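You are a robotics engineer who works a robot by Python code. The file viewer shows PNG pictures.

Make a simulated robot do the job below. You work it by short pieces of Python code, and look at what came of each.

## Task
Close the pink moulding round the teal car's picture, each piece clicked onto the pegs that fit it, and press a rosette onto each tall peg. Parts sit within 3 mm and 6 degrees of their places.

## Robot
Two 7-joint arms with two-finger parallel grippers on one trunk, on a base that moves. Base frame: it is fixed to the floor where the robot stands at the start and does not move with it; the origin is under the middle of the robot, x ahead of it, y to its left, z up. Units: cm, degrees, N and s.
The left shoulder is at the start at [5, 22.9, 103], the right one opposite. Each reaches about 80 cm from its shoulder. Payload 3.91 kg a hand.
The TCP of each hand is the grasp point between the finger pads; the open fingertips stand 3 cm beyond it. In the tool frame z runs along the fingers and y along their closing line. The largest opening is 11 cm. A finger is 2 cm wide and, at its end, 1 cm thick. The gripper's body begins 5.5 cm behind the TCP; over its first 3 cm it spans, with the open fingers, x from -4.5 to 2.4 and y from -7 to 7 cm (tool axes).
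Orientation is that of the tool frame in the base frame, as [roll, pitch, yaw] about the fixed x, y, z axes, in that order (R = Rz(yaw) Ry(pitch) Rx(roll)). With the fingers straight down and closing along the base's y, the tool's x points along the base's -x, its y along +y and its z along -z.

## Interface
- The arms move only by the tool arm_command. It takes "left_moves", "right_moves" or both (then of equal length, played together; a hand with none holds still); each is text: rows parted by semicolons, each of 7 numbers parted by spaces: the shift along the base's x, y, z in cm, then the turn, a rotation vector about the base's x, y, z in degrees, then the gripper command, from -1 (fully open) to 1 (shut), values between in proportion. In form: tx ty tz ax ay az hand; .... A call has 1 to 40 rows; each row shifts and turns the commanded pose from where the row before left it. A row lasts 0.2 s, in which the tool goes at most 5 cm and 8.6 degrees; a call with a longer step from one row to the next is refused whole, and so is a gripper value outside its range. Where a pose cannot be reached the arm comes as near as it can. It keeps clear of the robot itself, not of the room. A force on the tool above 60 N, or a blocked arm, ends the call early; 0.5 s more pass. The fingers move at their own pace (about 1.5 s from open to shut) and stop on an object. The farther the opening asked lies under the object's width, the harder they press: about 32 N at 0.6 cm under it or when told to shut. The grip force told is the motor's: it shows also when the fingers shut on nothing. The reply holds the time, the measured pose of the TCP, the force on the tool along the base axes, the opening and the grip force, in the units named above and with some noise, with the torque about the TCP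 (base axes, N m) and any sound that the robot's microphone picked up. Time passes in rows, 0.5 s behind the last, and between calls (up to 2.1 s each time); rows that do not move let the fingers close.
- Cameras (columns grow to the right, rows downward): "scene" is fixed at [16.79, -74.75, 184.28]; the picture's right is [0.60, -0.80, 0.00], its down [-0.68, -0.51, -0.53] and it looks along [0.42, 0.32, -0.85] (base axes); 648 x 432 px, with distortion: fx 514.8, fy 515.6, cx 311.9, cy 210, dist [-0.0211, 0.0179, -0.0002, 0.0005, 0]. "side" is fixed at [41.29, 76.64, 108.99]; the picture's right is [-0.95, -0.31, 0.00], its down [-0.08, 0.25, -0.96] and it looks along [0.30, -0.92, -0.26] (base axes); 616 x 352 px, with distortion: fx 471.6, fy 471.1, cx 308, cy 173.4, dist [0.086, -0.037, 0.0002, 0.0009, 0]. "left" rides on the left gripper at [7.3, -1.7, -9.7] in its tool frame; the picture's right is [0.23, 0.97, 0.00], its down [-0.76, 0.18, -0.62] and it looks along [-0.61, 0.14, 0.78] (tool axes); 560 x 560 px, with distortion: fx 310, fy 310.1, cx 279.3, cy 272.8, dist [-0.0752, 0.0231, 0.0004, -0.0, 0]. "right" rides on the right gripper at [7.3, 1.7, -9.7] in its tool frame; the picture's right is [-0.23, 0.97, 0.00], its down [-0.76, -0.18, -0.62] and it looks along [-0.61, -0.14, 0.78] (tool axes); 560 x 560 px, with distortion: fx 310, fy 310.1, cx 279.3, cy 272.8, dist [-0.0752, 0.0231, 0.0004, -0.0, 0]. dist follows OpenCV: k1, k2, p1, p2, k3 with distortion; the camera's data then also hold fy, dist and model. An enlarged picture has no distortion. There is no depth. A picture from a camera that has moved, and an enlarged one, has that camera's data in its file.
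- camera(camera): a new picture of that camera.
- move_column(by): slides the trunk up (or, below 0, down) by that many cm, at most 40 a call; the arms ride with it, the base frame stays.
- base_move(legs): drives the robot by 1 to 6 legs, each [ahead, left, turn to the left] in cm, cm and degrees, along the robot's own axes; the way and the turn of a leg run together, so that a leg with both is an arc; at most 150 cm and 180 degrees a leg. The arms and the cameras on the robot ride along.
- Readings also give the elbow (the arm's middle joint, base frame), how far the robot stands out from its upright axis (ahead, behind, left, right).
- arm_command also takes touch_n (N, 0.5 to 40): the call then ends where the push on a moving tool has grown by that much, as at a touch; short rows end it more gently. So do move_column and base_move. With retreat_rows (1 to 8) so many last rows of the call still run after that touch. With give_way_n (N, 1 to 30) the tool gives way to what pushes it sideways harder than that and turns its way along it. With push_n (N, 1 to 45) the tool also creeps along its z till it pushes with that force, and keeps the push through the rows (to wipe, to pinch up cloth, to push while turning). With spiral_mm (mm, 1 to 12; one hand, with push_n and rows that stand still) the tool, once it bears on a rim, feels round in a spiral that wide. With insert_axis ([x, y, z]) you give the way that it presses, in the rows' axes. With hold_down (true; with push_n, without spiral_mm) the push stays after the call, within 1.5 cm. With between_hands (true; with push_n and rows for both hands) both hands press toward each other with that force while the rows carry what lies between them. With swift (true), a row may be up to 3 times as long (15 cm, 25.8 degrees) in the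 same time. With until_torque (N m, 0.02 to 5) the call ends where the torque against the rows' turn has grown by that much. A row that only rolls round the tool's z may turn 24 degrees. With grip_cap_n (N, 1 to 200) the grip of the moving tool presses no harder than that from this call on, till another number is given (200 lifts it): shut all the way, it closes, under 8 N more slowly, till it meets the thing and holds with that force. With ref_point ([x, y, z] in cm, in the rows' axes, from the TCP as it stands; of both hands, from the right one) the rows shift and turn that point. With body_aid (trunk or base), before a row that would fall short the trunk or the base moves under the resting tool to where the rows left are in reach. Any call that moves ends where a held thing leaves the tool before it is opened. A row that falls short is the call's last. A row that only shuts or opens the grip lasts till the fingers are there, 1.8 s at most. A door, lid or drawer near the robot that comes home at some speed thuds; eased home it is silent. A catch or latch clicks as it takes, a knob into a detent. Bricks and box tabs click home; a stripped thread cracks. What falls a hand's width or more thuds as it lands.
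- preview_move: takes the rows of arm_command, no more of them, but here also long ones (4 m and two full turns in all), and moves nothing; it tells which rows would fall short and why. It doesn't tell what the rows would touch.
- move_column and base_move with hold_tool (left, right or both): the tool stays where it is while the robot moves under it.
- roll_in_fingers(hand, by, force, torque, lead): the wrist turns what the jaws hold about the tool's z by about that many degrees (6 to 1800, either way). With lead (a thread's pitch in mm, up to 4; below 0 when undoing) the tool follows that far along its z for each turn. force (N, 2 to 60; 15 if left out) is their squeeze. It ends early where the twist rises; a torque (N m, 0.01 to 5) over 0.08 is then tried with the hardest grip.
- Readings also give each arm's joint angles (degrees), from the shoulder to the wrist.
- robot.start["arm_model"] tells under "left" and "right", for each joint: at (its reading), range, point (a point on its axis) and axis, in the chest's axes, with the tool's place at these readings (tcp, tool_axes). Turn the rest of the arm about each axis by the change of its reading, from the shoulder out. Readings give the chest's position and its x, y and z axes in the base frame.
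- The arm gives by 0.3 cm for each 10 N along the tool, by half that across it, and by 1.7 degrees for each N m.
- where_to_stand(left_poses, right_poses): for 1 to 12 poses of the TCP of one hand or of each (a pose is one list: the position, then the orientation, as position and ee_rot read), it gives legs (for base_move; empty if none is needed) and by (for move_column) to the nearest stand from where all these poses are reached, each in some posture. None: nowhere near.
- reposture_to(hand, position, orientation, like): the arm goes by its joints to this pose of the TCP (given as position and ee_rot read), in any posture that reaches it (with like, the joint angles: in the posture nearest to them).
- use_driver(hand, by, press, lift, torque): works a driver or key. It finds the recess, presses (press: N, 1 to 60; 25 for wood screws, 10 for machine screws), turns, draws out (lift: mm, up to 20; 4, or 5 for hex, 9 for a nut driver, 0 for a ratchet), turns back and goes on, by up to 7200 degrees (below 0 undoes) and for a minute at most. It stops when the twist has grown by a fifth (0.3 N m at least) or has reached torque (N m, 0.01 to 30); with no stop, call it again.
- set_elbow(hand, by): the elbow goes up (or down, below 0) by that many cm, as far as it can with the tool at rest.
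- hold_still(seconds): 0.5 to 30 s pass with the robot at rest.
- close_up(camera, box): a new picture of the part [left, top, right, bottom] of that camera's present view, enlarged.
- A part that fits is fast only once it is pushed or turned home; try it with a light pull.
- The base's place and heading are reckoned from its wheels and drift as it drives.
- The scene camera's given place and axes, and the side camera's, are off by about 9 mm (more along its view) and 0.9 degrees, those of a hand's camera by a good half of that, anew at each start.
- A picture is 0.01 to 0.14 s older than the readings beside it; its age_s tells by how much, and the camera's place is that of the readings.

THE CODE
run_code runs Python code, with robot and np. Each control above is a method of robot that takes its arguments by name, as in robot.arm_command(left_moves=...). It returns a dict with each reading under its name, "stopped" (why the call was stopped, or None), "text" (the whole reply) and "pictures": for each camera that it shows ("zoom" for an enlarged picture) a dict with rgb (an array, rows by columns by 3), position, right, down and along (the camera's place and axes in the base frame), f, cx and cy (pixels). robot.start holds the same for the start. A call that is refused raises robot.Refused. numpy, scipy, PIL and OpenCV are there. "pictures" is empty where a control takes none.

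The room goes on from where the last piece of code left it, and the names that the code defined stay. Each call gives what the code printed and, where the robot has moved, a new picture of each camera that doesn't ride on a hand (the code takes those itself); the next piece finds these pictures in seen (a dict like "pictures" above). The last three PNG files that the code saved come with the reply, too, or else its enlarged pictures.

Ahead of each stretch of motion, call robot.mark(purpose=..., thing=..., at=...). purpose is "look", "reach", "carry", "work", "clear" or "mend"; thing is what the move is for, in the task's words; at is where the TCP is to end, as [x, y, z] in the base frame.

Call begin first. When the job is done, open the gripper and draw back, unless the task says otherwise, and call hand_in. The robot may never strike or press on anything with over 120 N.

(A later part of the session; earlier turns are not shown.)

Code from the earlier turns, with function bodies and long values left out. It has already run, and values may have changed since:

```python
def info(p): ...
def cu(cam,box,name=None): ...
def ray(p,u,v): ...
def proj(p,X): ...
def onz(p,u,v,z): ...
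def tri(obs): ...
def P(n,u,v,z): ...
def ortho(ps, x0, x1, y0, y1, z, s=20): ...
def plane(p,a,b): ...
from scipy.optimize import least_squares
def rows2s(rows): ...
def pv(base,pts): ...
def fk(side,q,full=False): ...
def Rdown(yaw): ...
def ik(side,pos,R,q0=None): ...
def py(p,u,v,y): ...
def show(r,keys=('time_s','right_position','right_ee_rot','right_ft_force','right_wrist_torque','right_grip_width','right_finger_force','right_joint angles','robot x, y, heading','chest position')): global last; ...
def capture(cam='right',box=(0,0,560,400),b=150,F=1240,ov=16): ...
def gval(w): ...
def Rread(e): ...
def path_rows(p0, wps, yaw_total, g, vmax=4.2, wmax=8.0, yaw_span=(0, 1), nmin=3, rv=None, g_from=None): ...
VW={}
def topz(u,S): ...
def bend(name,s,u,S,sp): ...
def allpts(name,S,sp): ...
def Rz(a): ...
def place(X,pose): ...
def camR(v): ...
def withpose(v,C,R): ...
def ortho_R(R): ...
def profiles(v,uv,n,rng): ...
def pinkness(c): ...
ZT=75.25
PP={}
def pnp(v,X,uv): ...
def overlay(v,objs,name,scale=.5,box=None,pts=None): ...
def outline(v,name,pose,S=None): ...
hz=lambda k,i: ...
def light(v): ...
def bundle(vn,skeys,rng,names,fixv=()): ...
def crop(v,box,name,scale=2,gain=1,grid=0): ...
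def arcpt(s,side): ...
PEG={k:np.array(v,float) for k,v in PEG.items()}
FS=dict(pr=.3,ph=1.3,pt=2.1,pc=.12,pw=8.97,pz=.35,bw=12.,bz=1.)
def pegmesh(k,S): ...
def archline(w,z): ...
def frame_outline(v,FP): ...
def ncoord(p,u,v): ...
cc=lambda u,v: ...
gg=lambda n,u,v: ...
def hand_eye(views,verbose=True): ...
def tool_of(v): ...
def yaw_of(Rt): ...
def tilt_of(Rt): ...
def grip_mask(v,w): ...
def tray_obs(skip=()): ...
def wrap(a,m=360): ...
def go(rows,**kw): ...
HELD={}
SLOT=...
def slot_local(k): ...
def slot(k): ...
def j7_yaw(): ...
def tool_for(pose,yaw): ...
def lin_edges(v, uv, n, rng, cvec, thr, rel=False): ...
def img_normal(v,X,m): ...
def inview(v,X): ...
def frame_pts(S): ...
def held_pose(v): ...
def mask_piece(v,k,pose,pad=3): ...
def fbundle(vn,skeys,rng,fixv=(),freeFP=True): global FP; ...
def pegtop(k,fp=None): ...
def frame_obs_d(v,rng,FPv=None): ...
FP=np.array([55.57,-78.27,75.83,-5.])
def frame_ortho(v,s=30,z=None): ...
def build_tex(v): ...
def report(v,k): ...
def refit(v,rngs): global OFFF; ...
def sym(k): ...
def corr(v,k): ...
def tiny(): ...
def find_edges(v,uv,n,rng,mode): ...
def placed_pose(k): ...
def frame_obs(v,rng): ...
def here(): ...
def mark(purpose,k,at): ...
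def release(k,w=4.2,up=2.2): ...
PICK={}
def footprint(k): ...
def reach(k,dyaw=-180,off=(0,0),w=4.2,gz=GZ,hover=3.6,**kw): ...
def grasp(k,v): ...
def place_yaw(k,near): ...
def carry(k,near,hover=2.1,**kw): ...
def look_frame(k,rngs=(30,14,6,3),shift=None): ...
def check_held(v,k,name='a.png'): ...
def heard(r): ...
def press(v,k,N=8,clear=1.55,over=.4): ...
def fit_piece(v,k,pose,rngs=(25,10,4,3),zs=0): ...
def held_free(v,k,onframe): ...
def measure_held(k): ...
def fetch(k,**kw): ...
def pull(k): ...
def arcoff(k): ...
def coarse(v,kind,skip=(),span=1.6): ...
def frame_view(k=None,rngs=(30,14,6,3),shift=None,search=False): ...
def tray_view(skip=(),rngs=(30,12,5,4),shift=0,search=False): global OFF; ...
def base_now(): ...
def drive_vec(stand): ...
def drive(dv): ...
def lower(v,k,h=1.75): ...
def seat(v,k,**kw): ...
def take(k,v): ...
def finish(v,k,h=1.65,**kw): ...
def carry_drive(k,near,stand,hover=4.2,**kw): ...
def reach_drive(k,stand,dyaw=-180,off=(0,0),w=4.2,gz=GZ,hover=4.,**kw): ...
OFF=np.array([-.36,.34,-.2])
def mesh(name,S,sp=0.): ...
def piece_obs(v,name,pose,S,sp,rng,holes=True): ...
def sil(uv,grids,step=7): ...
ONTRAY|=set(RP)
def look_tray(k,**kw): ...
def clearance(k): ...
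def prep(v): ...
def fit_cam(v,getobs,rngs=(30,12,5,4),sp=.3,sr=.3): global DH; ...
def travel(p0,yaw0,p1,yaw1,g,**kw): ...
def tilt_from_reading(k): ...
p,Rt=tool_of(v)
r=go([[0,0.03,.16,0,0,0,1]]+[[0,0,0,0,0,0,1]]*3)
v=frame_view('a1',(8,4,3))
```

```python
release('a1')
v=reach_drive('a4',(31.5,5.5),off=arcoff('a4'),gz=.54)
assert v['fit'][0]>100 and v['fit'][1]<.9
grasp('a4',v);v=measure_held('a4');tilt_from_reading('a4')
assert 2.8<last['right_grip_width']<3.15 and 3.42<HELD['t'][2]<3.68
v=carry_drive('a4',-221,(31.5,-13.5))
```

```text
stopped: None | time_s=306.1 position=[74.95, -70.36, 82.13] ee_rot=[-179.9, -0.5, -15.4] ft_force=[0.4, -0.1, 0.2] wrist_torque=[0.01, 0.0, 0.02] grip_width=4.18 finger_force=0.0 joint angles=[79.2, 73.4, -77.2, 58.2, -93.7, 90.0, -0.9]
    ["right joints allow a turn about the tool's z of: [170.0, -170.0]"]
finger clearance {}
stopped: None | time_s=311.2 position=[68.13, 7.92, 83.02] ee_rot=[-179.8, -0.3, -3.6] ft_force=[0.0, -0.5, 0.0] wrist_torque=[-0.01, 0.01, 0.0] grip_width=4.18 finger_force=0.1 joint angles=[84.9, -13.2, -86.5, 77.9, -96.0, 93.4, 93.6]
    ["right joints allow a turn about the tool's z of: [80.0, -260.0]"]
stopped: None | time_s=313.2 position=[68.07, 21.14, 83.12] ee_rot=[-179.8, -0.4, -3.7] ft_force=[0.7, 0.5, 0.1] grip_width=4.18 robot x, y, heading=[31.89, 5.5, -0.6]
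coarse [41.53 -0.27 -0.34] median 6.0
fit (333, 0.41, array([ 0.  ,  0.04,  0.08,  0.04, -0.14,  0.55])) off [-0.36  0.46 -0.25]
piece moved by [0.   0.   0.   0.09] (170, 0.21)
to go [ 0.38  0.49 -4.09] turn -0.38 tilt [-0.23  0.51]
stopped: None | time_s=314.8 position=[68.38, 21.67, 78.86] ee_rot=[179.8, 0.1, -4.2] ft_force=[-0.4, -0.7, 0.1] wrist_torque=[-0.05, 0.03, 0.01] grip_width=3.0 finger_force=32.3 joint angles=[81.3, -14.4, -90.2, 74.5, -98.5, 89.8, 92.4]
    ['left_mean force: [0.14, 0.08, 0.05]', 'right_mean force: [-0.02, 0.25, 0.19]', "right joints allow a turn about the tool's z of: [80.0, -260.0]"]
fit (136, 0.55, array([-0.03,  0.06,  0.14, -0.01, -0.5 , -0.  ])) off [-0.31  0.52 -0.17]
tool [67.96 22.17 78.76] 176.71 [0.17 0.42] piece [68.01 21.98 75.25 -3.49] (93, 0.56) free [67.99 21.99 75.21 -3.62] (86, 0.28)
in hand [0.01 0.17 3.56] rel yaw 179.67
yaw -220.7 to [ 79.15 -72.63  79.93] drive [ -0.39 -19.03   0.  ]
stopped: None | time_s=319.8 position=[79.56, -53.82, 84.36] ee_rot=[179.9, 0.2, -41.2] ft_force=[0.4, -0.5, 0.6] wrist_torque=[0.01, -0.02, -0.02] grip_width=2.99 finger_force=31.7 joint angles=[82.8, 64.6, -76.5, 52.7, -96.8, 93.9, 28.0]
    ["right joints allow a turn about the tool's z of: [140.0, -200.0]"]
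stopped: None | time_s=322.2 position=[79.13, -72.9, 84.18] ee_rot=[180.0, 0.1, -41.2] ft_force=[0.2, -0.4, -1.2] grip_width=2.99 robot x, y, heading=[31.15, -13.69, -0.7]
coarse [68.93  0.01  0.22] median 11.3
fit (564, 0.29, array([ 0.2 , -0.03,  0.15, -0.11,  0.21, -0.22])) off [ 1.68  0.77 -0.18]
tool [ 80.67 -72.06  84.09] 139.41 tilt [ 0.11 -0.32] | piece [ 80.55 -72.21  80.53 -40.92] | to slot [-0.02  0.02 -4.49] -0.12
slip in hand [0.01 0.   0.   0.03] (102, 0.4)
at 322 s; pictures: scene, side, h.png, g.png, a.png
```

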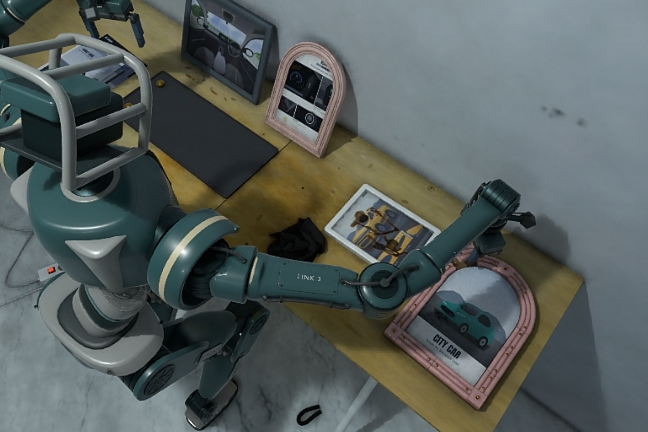

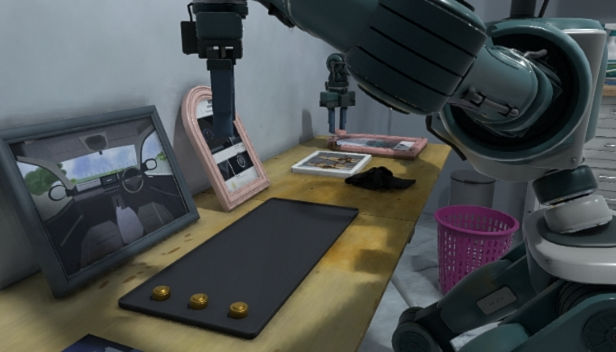

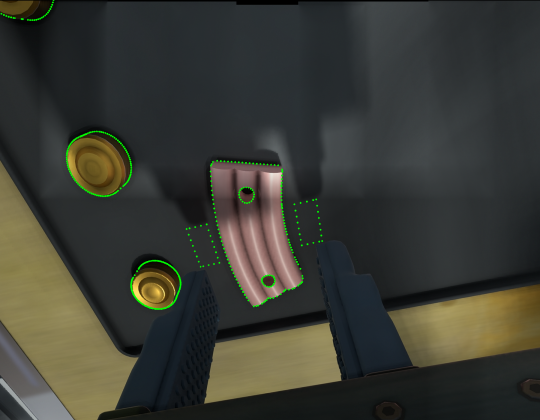

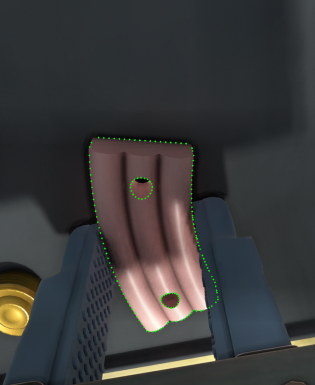

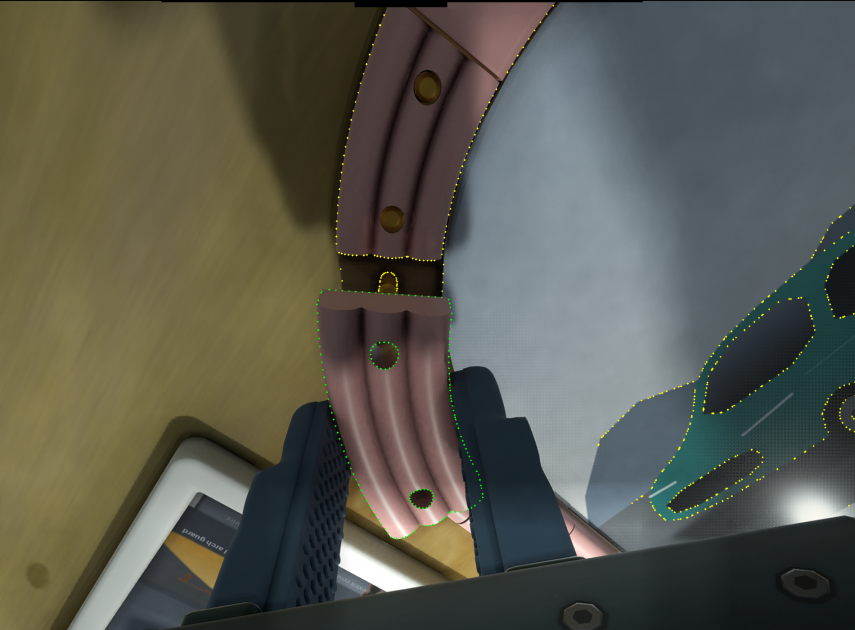

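```python
print(held_free(v,'a4',True))
v,ok=finish(v,'a4',over=.5)
```

```text
(array([0.03, 0.17, 3.52]), np.float64(179.7392338910467), (108, 0.24))
stopped: None | time_s=323.1 position=[79.24, -72.88, 81.37] ee_rot=[180.0, 0.2, -41.2] ft_force=[-0.6, -0.2, -0.1] wrist_torque=[0.02, 0.01, -0.01] grip_width=2.99 finger_force=32.4 joint angles=[79.3, 64.4, -76.7, 52.4, -95.9, 90.2, 28.0]
    ["right joints allow a turn about the tool's z of: [140.0, -200.0]"]
fit (305, 0.35, array([-0.11, -0.11, -0.05,  0.01,  0.14, -0.2 ])) off [ 1.57  0.67 -0.21]
tool [ 80.68 -72.15  81.2 ] 139.31 tilt [-0.03 -0.32] | piece [ 80.56 -72.28  77.64 -41.02] | to slot [-0.03  0.1  -1.59] -0.02
slip in hand [0.01 0.   0.   0.01] (82, 0.36)
corr [-0.04  0.11 -1.59] [-0.08 -0.12 -0.02]
stopped: None | time_s=325.4 position=[79.08, -72.7, 79.61] ee_rot=[179.9, 0.1, -41.3] ft_force=[-1.0, -0.2, 6.2] wrist_torque=[-0.02, 0.02, 0.02] grip_width=2.99 finger_force=31.6 joint angles=[77.1, 64.2, -76.9, 52.2, -95.4, 88.0, 28.1]
    ["right joints allow a turn about the tool's z of: [140.0, -200.0]", 'heard: snap']
fit (191, 0.5, array([ 0.05, -0.  ,  0.02,  0.05,  0.08, -0.09])) off [ 1.61  0.68 -0.18]
tool [ 80.64 -72.06  79.57] 139.27 tilt [ 0.03 -0.19] | piece [ 80.52 -72.2   76.02 -41.07] | to slot [0.01 0.01 0.03] 0.02
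slip in hand [0.01 0.   0.   0.08] (65, 0.34)
seated True
stopped: None | time_s=326.3 position=[79.08, -72.69, 79.61] ee_rot=[179.8, -0.2, -41.4] ft_force=[2.7, -1.7, 0.7] wrist_torque=[-0.03, -0.01, 0.01] grip_width=2.99 finger_force=31.7 joint angles=[77.2, 64.4, -76.8, 52.7, -95.5, 88.0, 28.3]
    ['left_mean force: [-0.01, -0.1, -0.19]', 'right_mean force: [1.49, -2.18, 1.03]', "right joints allow a turn about the tool's z of: [140.0, -200.0]"]
pull 0.36 force 1.03
stopped: None | time_s=327.2 position=[79.08, -72.7, 79.61] ee_rot=[179.9, -0.1, -41.4] ft_force=[-0.7, -0.7, -1.8] wrist_torque=[-0.03, -0.02, 0.0] grip_width=2.99 finger_force=32.2 joint angles=[77.2, 64.3, -76.8, 52.5, -95.4, 88.1, 28.2]
    ['left_mean force: [0.01, -0.45, 0.33]', 'right_mean force: [0.45, 0.15, -1.78]', "right joints allow a turn about the tool's z of: [140.0, -200.0]"]
pull 0.14 force -1.78
holds True
at 327 s; pictures: scene, side, a.png, b.png
```

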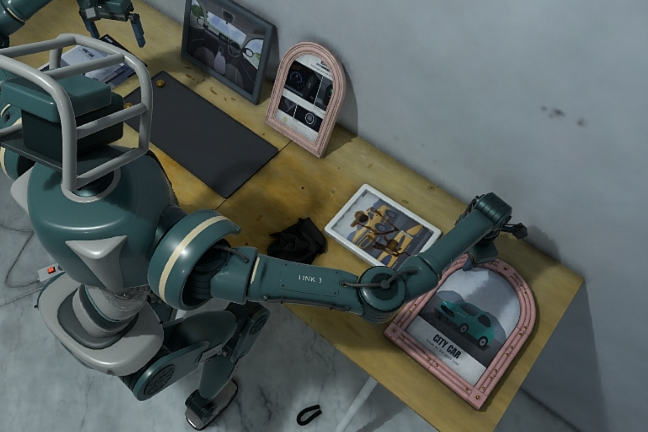

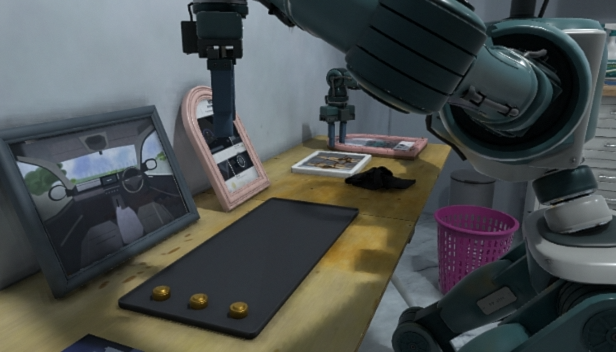

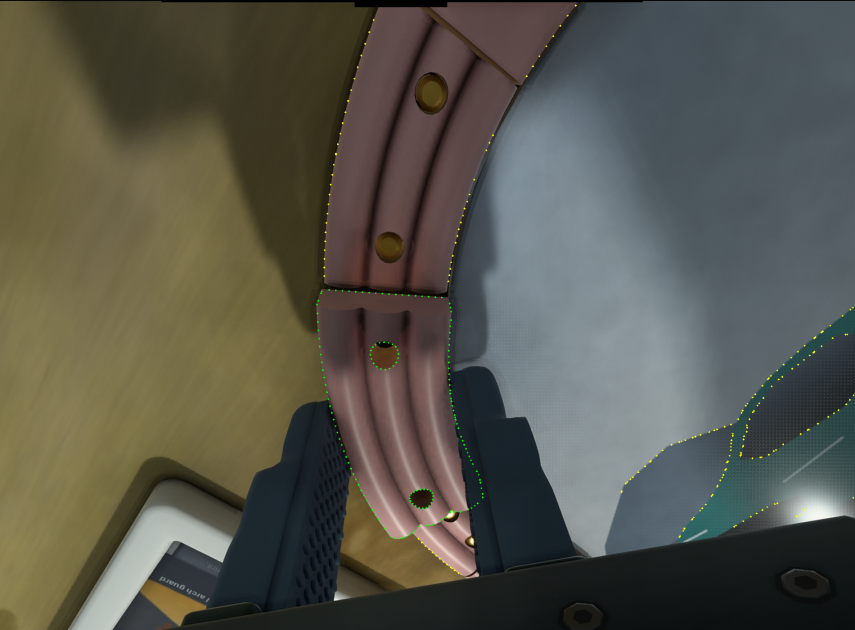

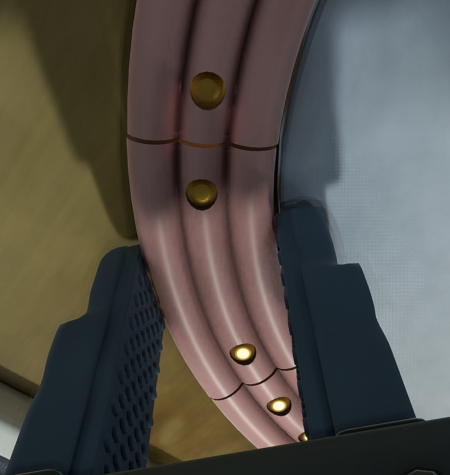

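```python
OZ=-.21
def ros_view(k,search=False,fit=True):
    global OFF
    OFF[2]=OZ;v=prep(capture())
    if search: v['position']=v['position']+coarse(v,'tray')
    for rng in((20,10,5,3) if fit else ()):
        X,n,uv=tray_obs()(v,rng)
        s=least_squares(lambda x:((proj(v,X-[x[0],x[1],0])-uv)*n).sum(1),np.zeros(2),loss='cauchy',f_scale=max(.8,rng/6));v['position']=v['position']+[*s.x,0]
        v['fit']=(len(X),round(float(np.median(np.abs(s.fun))),2))
    OFF=tool_of(v)[0]-v['pt_read'];print('fit',v.get('fit'),'off',OFF);return v
def reach_ros(k,stand,w=3.4,gz=.3):
    yaw=-183;PICK[k]=dict(yaw=yaw,off=(0,0),w=w,gz=gz);tgt=PP[k][:3]+[0,0,gz+3]-OFF;mark('reach',k,tgt);dv=drive_vec(stand)
    travel(here(),j7_yaw(),tgt+[0,0,4.1]-dv,yaw,gval(w));drive(dv)
    v=ros_view(k,True);VW['h_'+k]=v;pose,q=fit_piece(v,k,PP[k],(8,4,3));print('moved by',pose-PP[k],q);PP[k][:2]=pose[:2]
    overlay(v,[outline(v,j,PP[j]) for j in ONTRAY]+[footprint(k)+[0,0,.5]],'h.png',.4,(600,0,1800,1300));return v
def take_ros(k,v):
    grasp(k,v);v=ros_view(k,fit=False);VW['g_'+k]=v;p,Rt=tool_of(v)
    pose,q=fit_piece(v,k,np.r_[p[:2],ZT,0],(20,10,4,3));pf,qf=fit_piece(v,k,pose,(4,3),zs=1)
    HELD.update(k=k,t=Rt.T@(pose[:3]-p),R=Rt.T@Rz(yaw_of(Rt)),rel=0.);print('in hand',HELD['t'],q,'free',Rt.T@(pf[:3]-p),qf)
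    ONTRAY.discard(k);overlay(v,[outline(v,k,pose)],'g.png',1.2,(950,750,1450,1200));return v
release('a4')
v=reach_ros('r1',(31.5,11));assert v['fit'][0]>100 and v['fit'][1]<1.5
v=take_ros('r1',v)
```

```text
stopped: None | time_s=328.4 position=[79.0, -72.7, 82.08] ee_rot=[179.9, -0.1, -41.4] ft_force=[0.0, -0.4, -0.3] wrist_torque=[-0.03, 0.0, -0.02] grip_width=4.17 finger_force=0.1 joint angles=[79.7, 64.9, -76.3, 53.5, -96.2, 91.1, 28.6]
    ["right joints allow a turn about the tool's z of: [140.0, -200.0]"]
stopped: None | time_s=333.5 position=[66.83, 2.64, 82.67] ee_rot=[-180.0, -0.1, -4.0] ft_force=[-0.2, -0.2, -0.9] wrist_torque=[0.01, 0.01, 0.0] grip_width=3.35 finger_force=0.1 joint angles=[84.6, -14.5, -86.8, 77.5, -96.1, 93.2, 94.9]
    ["right joints allow a turn about the tool's z of: [80.0, -260.0]"]
stopped: None | time_s=336.1 position=[67.27, 27.28, 82.69] ee_rot=[179.9, -0.2, -4.1] ft_force=[-0.6, 0.5, -0.6] grip_width=3.35 robot x, y, heading=[31.43, 10.83, -1.1]
coarse [27.51 -0.27  0.36] median 1.7
fit (123, 0.86) off [-0.59  0.96 -0.21]
moved by [0.02 0.07 0.   9.92] (70, 0.44)
to go [ 0.22 -0.34 -4.07] turn 0.0 tilt [0.05 0.17]
stopped: None | time_s=338.0 position=[67.47, 26.97, 78.78] ee_rot=[-180.0, -0.2, -4.1] ft_force=[0.8, -0.1, -0.4] wrist_torque=[0.02, 0.01, 0.01] grip_width=2.28 finger_force=31.6 joint angles=[81.0, -13.8, -90.6, 77.2, -99.0, 89.5, 94.2]
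    ['left_mean force: [0.29, -0.12, -0.08]', 'right_mean force: [-0.04, 0.32, -0.06]', "right joints allow a turn about the tool's z of: [80.0, -260.0]"]
fit None off [-0.59  0.96 -0.21]
in hand [-0.06 -0.01  3.4 ] (31, 0.27) free [-0.05 -0.01  3.37] (33, 0.37)
at 338 s; pictures: scene, side, h.png, g.png
```

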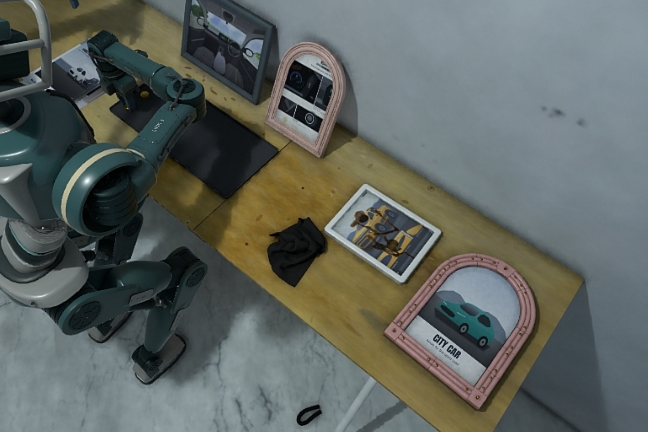

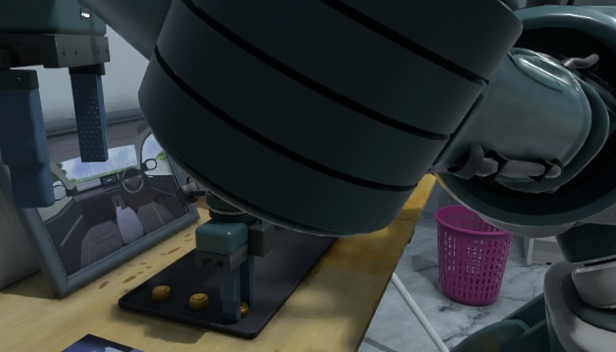

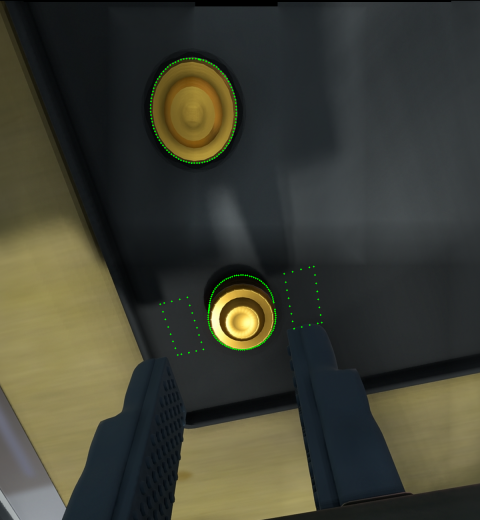

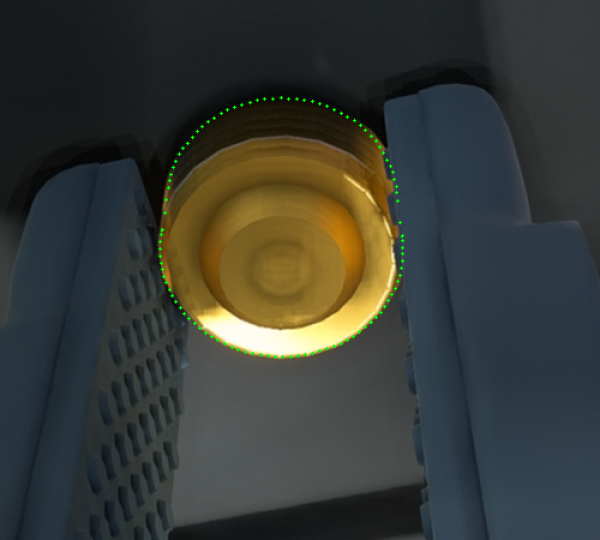

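```python
SLOT.update(r1=('TBL',),r2=('TBR',),r3=('TK',))
_slot_local=slot_local
def slot_local(k):
    s=_slot_local(k)
    if k[0]=='r': s[2]=1.4
    return s
HELD['t']=np.array([-.045,-.005,3.37])
v=carry_drive('r1',-185,(31.5,5.5),hover=2.6)
```

```text
yaw -185 to [ 54.7  -68.55  81.  ] drive [ 0.08 -5.28  0.  ]
stopped: None | time_s=344.4 position=[54.78, -63.44, 83.61] ee_rot=[-179.8, 0.3, -5.4] ft_force=[0.4, -0.1, -0.7] wrist_torque=[-0.01, -0.01, 0.01] grip_width=2.28 finger_force=32.1 joint angles=[78.2, 98.8, -82.1, 60.4, -86.6, 88.1, -33.7]
    ["right joints allow a turn about the tool's z of: [200.0, -130.0]"]
stopped: None | time_s=345.8 position=[54.93, -68.49, 83.52] ee_rot=[-179.8, 0.3, -5.4] ft_force=[0.3, 0.0, 0.3] grip_width=2.28 robot x, y, heading=[31.48, 5.85, -0.7]
coarse [94.25  0.08  0.08] median 21.8
fit (395, 0.3, array([ 0.12,  0.  , -0.06, -0.08,  0.29,  0.03])) off [ 1.76  0.75 -0.21]
tool [ 56.67 -67.74  83.41] 175.25 tilt [-0.22 -0.58] | piece [ 56.59 -67.72  80.04 175.25] | to slot [-0.33 -0.14 -2.59] 179.72
slip in hand [ 0.02  0.01  0.   -0.05] (23, 0.29)
at 346 s; pictures: scene, side, a.png
```

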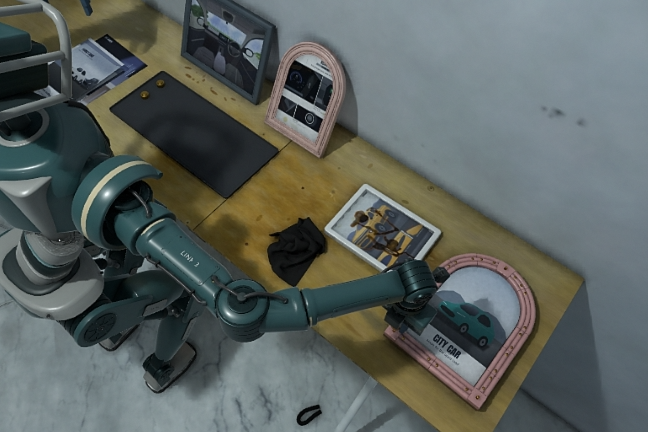

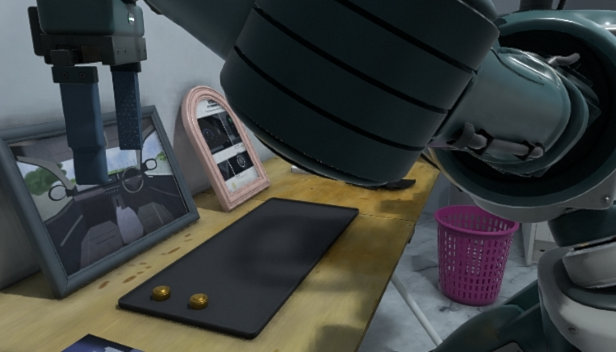

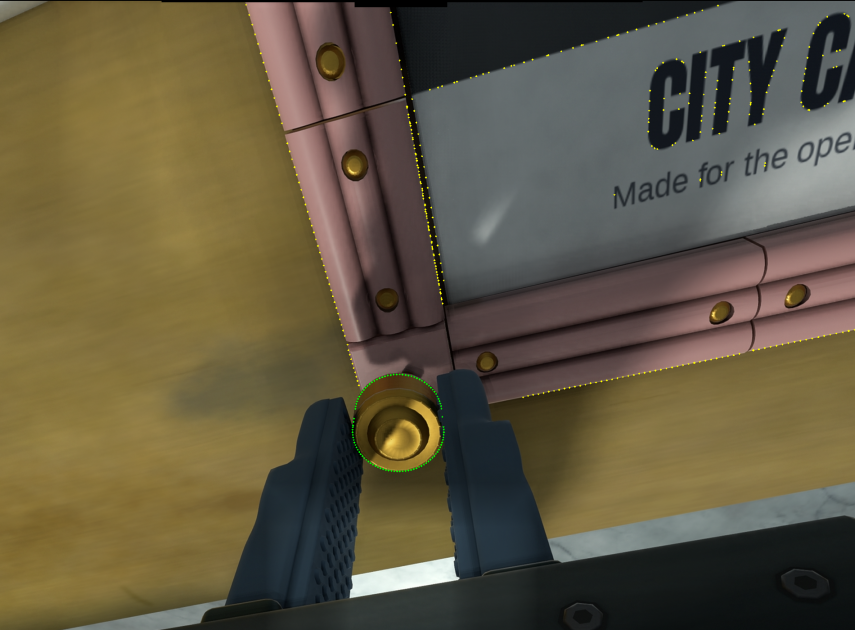

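```python
def peg_overlay(v,k,name='a.png'):
    t=np.linspace(0,2*np.pi,14,endpoint=False);C=[place(np.c_[PEG[j][0]+.2*np.cos(t),PEG[j][1]+.2*np.sin(t),0*t+(FS['pt'] if j[0]=='T' else FS['ph'])],FP) for j in PEG]
    overlay(v,[c for c in C if inview(v,c).all()]+[outline(v,k,held_pose(v))],name,.55,(500,0,2100,1300),pts=frame_obs(v,3)[2])
v=lower(v,'r1',1.1);peg_overlay(v,'r1');print(corr(v,'r1'))
```

```text
stopped: None | time_s=346.7 position=[54.65, -68.65, 82.01] ee_rot=[-179.8, -0.4, -5.5] ft_force=[-0.3, -0.3, 0.4] wrist_torque=[0.0, -0.01, 0.0] grip_width=2.28 finger_force=32.3 joint angles=[77.1, 99.5, -84.8, 60.8, -84.1, 84.3, -34.3]
    ["right joints allow a turn about the tool's z of: [200.0, -130.0]"]
fit (329, 0.33, array([-0.  , -0.03, -0.06,  0.03,  0.27,  0.08])) off [ 1.71  0.72 -0.24]
tool [ 56.29 -67.9   81.92] 175.27 tilt [-0.17  0.14] | piece [ 56.25 -67.88  78.55 175.27] | to slot [ 0.02  0.02 -1.11] 179.7
slip in hand [ 0.01  0.01  0.   -0.36] (34, 0.38)
(array([ 0.02,  0.03, -1.11]), array([-0.14, -0.02,  0.  ]))
at 347 s; pictures: scene, side, a.png
```

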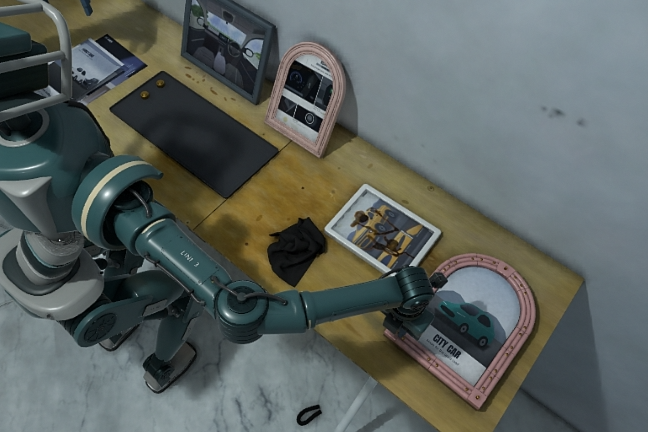

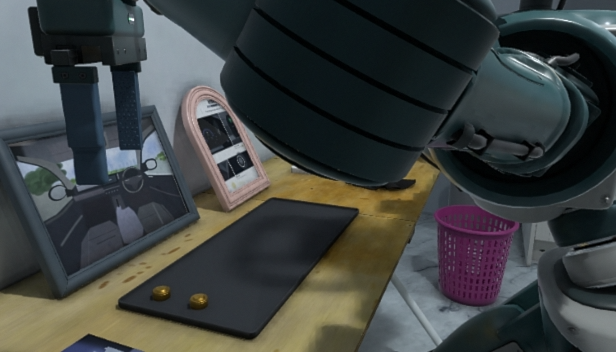

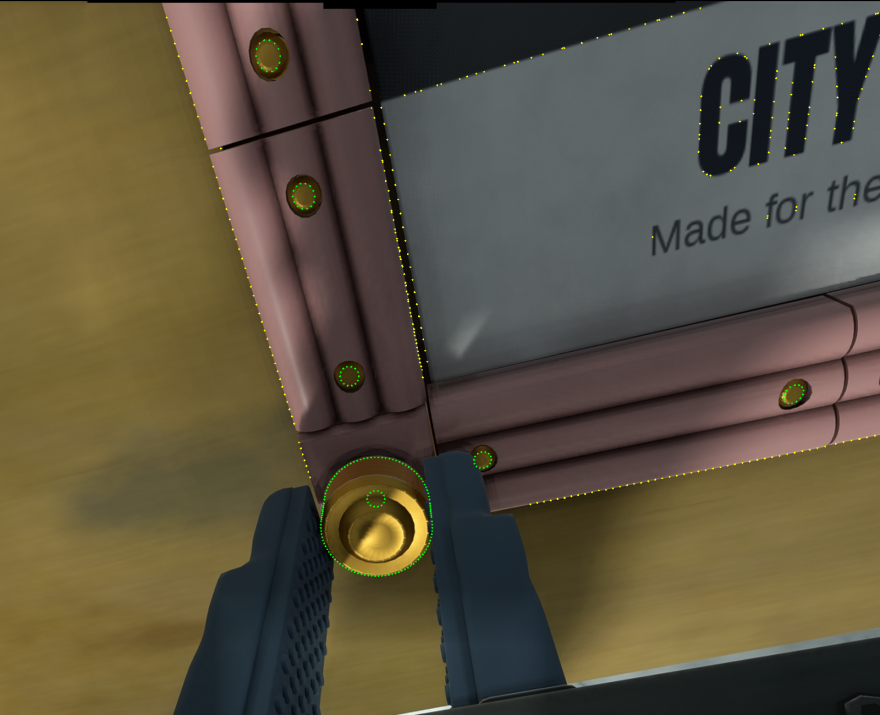

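```python
v,ok=seat(v,'r1',clear=.98,over=.5);print(ok)
```

```text
corr [ 0.02  0.03 -1.11] [-0.1  -0.01  0.  ]
stopped: stopped in row 8 (right hand): the force on the tool changed by as much as was asked; the commanded pose now lies on the row's line, as far along as the tool got | time_s=349.1 position=[54.55, -68.49, 81.05] ee_rot=[-179.9, -0.4, -5.5] ft_force=[1.0, 0.6, 2.7] wrist_torque=[-0.02, 0.02, 0.04] grip_width=2.28 finger_force=32.0 joint angles=[76.0, 99.2, -86.3, 60.6, -82.7, 82.1, -34.4]
    ["right joints allow a turn about the tool's z of: [200.0, -130.0]", 'heard: snap', "stopped in row 8 (right hand): the force on the tool changed by as much as was asked; the commanded pose now lies on the row's line, as far along as the tool got"]
fit (326, 0.34, array([ 0.13, -0.07, -0.05,  0.06,  0.24,  0.01])) off [ 1.79  0.65 -0.27]
tool [ 56.3  -67.87  80.83] 175.25 tilt [-0.1   0.18] | piece [ 56.27 -67.86  77.46 175.25] | to slot [ 0.   -0.   -0.01] 179.72
seated True
stopped: None | time_s=349.9 position=[54.56, -68.49, 81.05] ee_rot=[-179.8, -0.4, -5.5] ft_force=[0.0, 1.1, -2.5] wrist_torque=[-0.02, -0.02, 0.0] grip_width=2.28 finger_force=31.9 joint angles=[76.0, 99.3, -86.2, 60.8, -82.8, 82.2, -34.4]
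    ['left_mean force: [-0.16, 0.21, 0.17]', 'right_mean force: [0.24, 0.31, -2.49]', "right joints allow a turn about the tool's z of: [200.0, -130.0]"]
pull 0.21 force -2.49
True
at 350 s; pictures: scene, side, b.png
```

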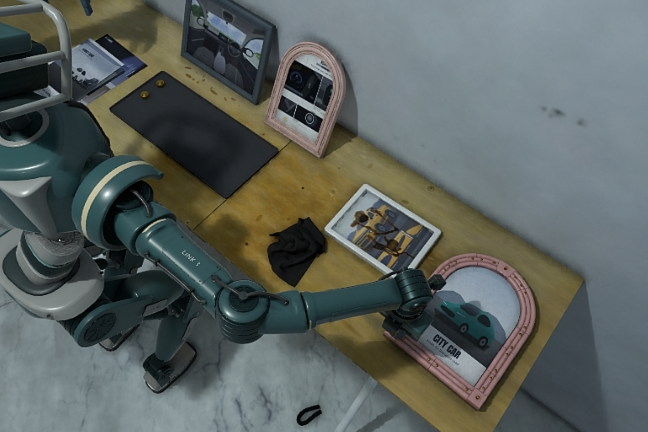

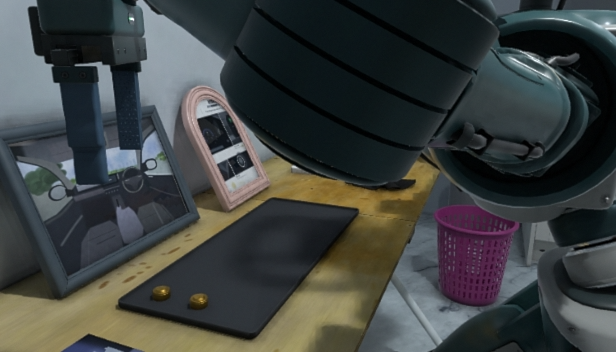

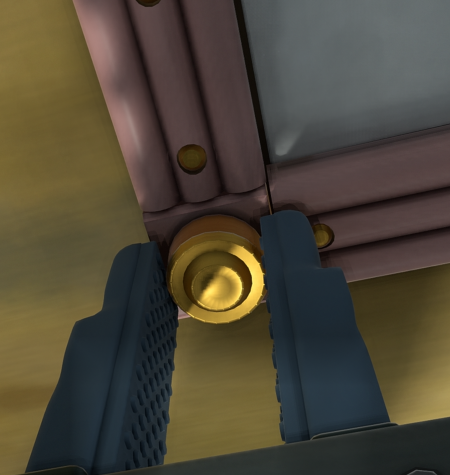

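```python
release('r1',w=3.4)
v=reach_ros('r2',(31.5,11.5));assert v['fit'][0]>60 and v['fit'][1]<1.5
v=take_ros('r2',v);assert 2.15<last['right_grip_width']<2.45 and np.abs(HELD['t'][:2]).max()<.3 and 3.2<HELD['t'][2]<3.55
v=carry_drive('r2',-185,(31.5,-13),hover=3.)
```

```text
stopped: None | time_s=351.6 position=[54.73, -68.52, 83.25] ee_rot=[-179.8, -0.4, -5.5] ft_force=[0.1, 0.2, 0.4] wrist_torque=[-0.01, 0.02, -0.02] grip_width=3.41 finger_force=0.1 joint angles=[76.7, 99.8, -82.0, 61.2, -85.2, 86.4, -34.0]
    ["right joints allow a turn about the tool's z of: [200.0, -130.0]"]
stopped: None | time_s=357.3 position=[73.28, 20.79, 82.85] ee_rot=[179.7, -0.3, -3.6] ft_force=[0.2, -0.1, -0.4] wrist_torque=[-0.01, -0.01, -0.02] grip_width=3.41 finger_force=0.1 joint angles=[86.8, -13.8, -88.2, 67.2, -94.2, 91.3, 83.6]
    ["right joints allow a turn about the tool's z of: [90.0, -250.0]"]
stopped: None | time_s=358.7 position=[73.36, 26.34, 82.79] ee_rot=[179.7, -0.3, -3.6] ft_force=[-0.7, 0.8, -0.7] grip_width=3.41 robot x, y, heading=[31.92, 11.23, -1.2]
coarse [28.95  0.01  0.15] median 1.6
fit (132, 1.06) off [-0.59  1.13 -0.21]
moved by [ 0.03  0.05  0.   21.78] (54, 0.32)
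to go [ 0.16  0.15 -4.12] turn 0.0 tilt [0.27 0.33]
stopped: None | time_s=360.5 position=[73.49, 26.42, 78.77] ee_rot=[-179.8, 0.1, -3.7] ft_force=[-0.1, -0.7, 0.1] wrist_torque=[0.01, 0.0, -0.03] grip_width=2.29 finger_force=31.2 joint angles=[82.8, -14.0, -91.3, 65.9, -96.5, 87.4, 82.8]
    ['left_mean force: [0.01, 0.06, -0.26]', 'right_mean force: [0.06, 0.12, -0.32]', "right joints allow a turn about the tool's z of: [90.0, -250.0]"]
fit None off [-0.59  1.13 -0.21]
in hand [-0.01 -0.    3.36] (26, 0.23) free [0.09 0.03 3.12] (26, 0.19)
yaw -185 to [ 52.64 -89.43  81.07] drive [ -0.42 -24.26   0.  ]
stopped: None | time_s=366.4 position=[52.94, -65.14, 83.97] ee_rot=[179.8, 0.0, -5.6] ft_force=[0.0, 1.0, -0.8] wrist_torque=[0.0, 0.0, 0.01] grip_width=2.29 finger_force=32.3 joint angles=[77.1, 98.8, -80.8, 54.8, -86.5, 88.1, -39.3]
    ["right joints allow a turn about the tool's z of: [210.0, -130.0]"]
stopped: None | time_s=369.2 position=[52.41, -89.54, 84.05] ee_rot=[179.8, 0.0, -5.6] ft_force=[0.0, 0.6, 0.1] grip_width=2.29 robot x, y, heading=[31.34, -12.47, -1.0]
coarse [110.83   0.71   0.22] median 34.5
fit (524, 0.38, array([ 0.1 ,  0.02,  0.01, -0.05,  0.31,  0.23])) off [ 2.54  0.85 -0.22]
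tool [ 54.89 -88.7   83.88] 175.33 tilt [ 0.31 -0.3 ] | piece [ 54.86 -88.71  80.52 175.33] | to slot [-0.44 -0.07 -3.07] 179.64
slip in hand [ 0.02 -0.    0.   -0.12] (29, 0.45)
at 369 s; pictures: scene, side, h.png, g.png, a.png
```

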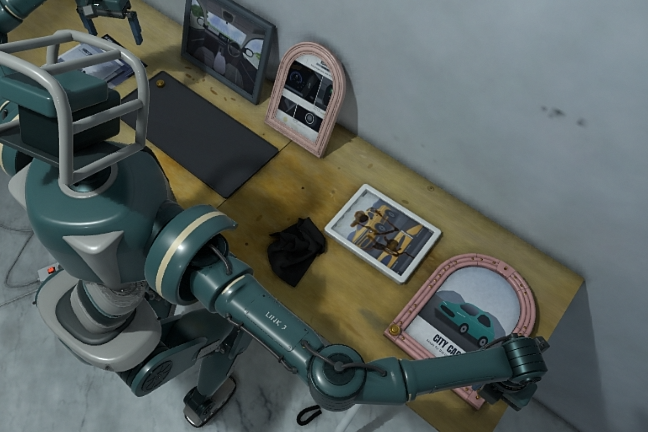

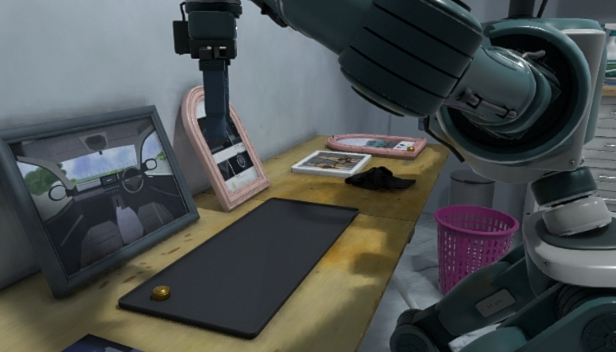

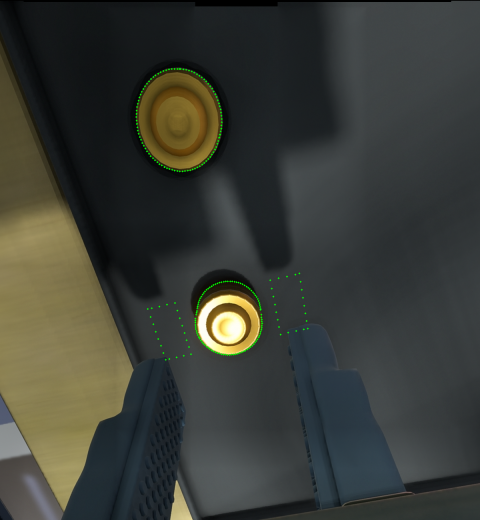

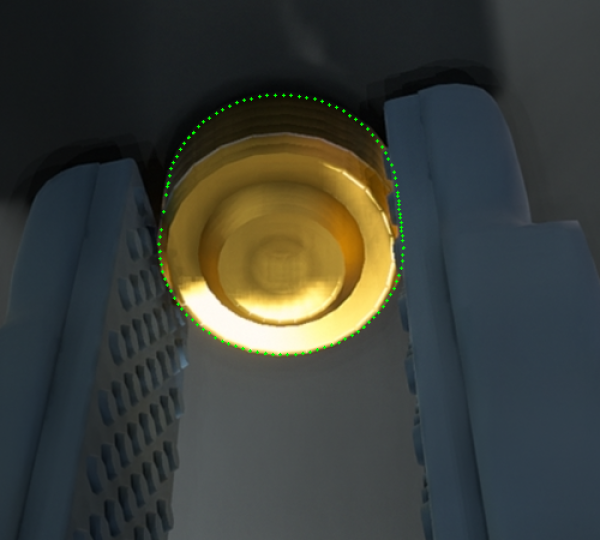

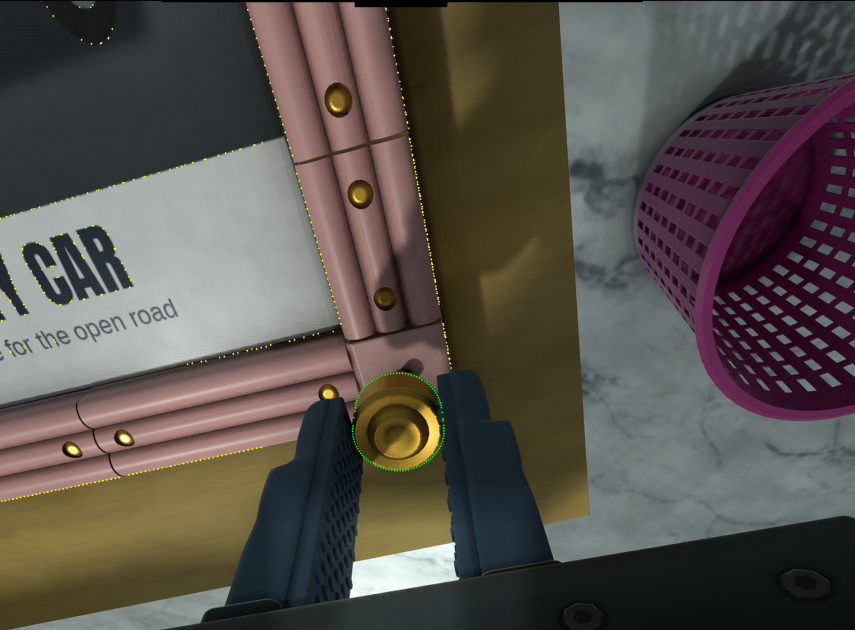

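```python
v=lower(v,'r2',1.1);peg_overlay(v,'r2');assert v['fit'][1]<.8
v,ok=seat(v,'r2',clear=.98,over=.5);print(ok)
```

```text
stopped: None | time_s=370.1 position=[52.05, -89.7, 82.02] ee_rot=[-179.9, -0.4, -5.6] ft_force=[0.5, 0.7, 0.4] wrist_torque=[-0.01, -0.01, 0.02] grip_width=2.29 finger_force=31.6 joint angles=[75.7, 99.2, -84.6, 54.8, -82.7, 83.9, -40.2]
    ["right joints allow a turn about the tool's z of: [210.0, -130.0]"]
fit (432, 0.36, array([-0.07,  0.02, -0.07, -0.1 ,  0.33,  0.11])) off [ 2.41  0.84 -0.25]
tool [ 54.43 -88.8   81.87] 175.34 tilt [0.04 0.09] | piece [ 54.42 -88.8   78.51 175.35] | to slot [ 0.    0.02 -1.06] 179.62
slip in hand [ 0.01  0.    0.   -0.47] (34, 0.27)
corr [ 0.01  0.   -1.06] [0.17 0.1  0.  ]
stopped: stopped in row 8 (right hand): the force on the tool changed by as much as was asked; the commanded pose now lies on the row's line, as far along as the tool got | time_s=372.2 position=[52.02, -89.59, 80.99] ee_rot=[-179.7, -0.1, -5.5] ft_force=[0.1, 1.2, -0.4] wrist_torque=[-0.11, 0.01, -0.01] grip_width=2.29 finger_force=31.7 joint angles=[74.7, 98.6, -86.1, 54.0, -81.2, 82.4, -40.5]
    ["right joints allow a turn about the tool's z of: [210.0, -130.0]", 'heard: snap', "stopped in row 8 (right hand): the force on the tool changed by as much as was asked; the commanded pose now lies on the row's line, as far along as the tool got"]
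fit (410, 0.33, array([ 0.16, -0.02,  0.07, -0.16,  0.33, -0.01])) off [ 2.51  0.79 -0.15]
tool [ 54.45 -88.79  80.84] 175.35 tilt [-0.14 -0.18] | piece [ 54.43 -88.78  77.48 175.35] | to slot [-0.   -0.   -0.03] 179.62
seated True
stopped: None | time_s=373.1 position=[52.02, -89.59, 80.99] ee_rot=[-179.7, 0.0, -5.5] ft_force=[-0.1, 1.4, -1.6] wrist_torque=[-0.11, 0.0, -0.02] grip_width=2.29 finger_force=32.0 joint angles=[74.7, 98.6, -86.1, 54.0, -81.2, 82.4, -40.5]
    ['left_mean force: [-0.14, -0.2, 0.2]', 'right_mean force: [0.06, 0.97, -0.29]', "right joints allow a turn about the tool's z of: [210.0, -130.0]"]
pull 0.08 force -0.29
False
at 373 s; pictures: scene, side, a.png, b.png
```

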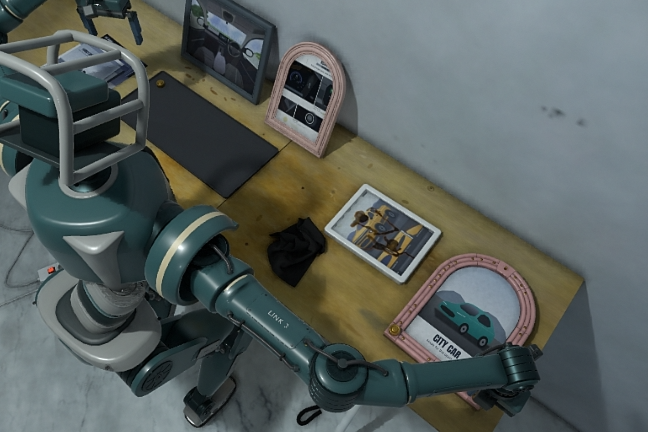

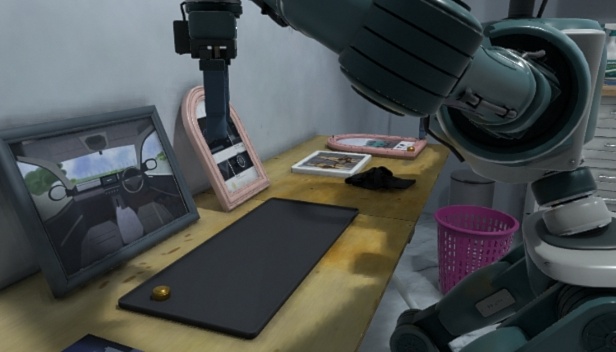

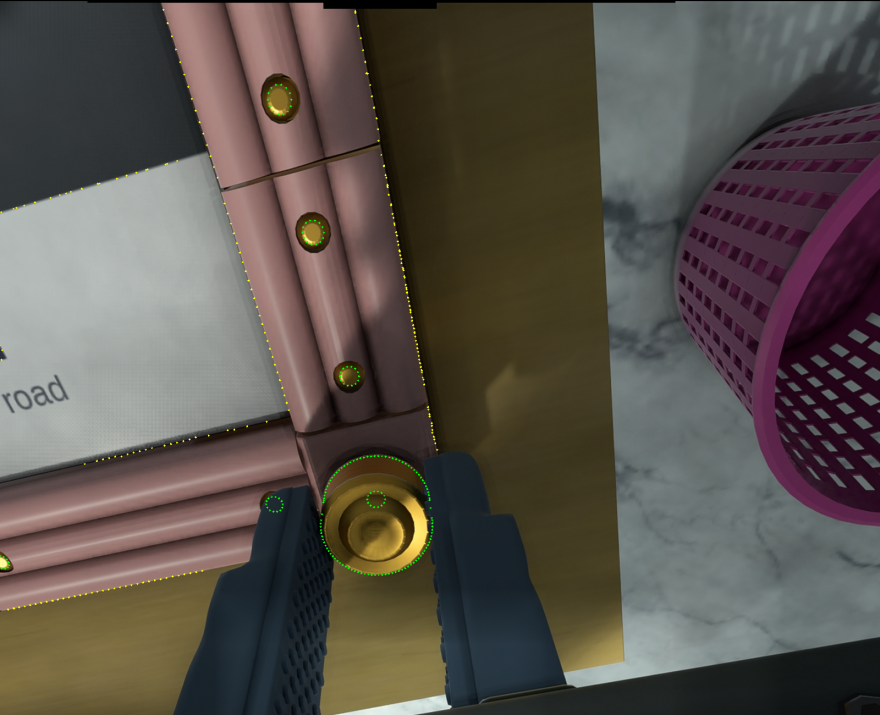

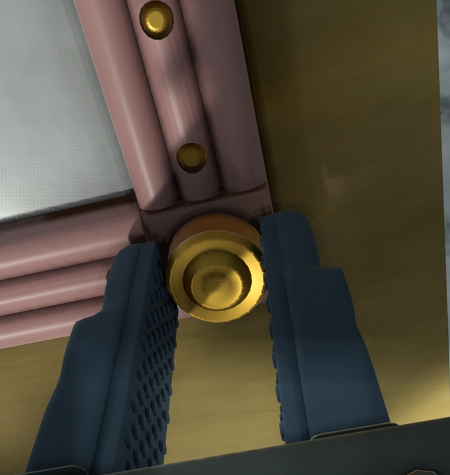

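```python
r=go([[0,0,.12,0,0,0,1]]+[[0,0,0,0,0,0,1]]*3);print(r['right_mean force'],heard(r));tiny()
```

```text
stopped: None | time_s=374.0 position=[52.02, -89.59, 80.99] ee_rot=[-179.7, 0.0, -5.5] ft_force=[-0.1, 1.2, -3.6] wrist_torque=[-0.1, 0.03, -0.02] grip_width=2.29 finger_force=31.9 joint angles=[74.6, 98.6, -86.1, 54.1, -81.2, 82.5, -40.5]
    ['left_mean force: [-0.26, 0.07, -0.09]', 'right_mean force: [0.14, 1.84, -2.85]', "right joints allow a turn about the tool's z of: [210.0, -130.0]"]
[0.14, 1.84, -2.85] []
at 374 s; pictures: scene, side, t.png
```

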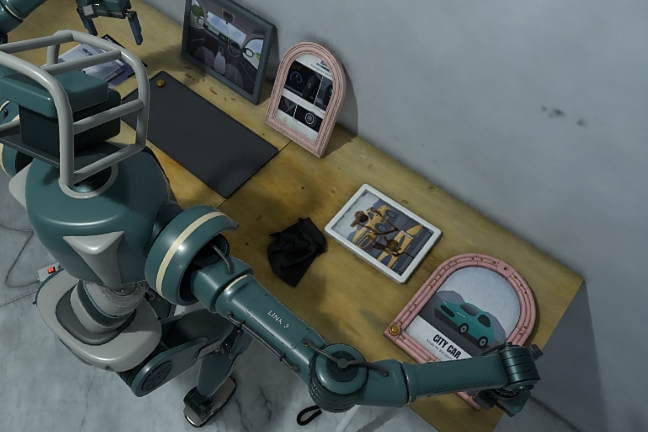

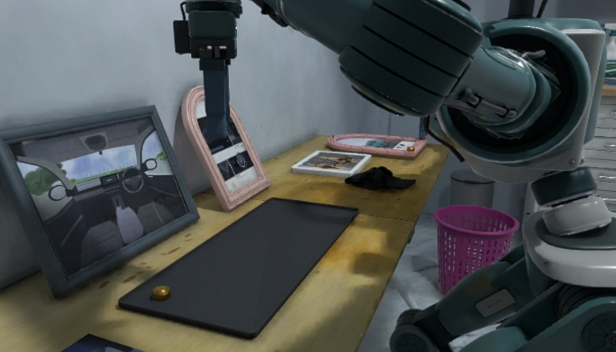

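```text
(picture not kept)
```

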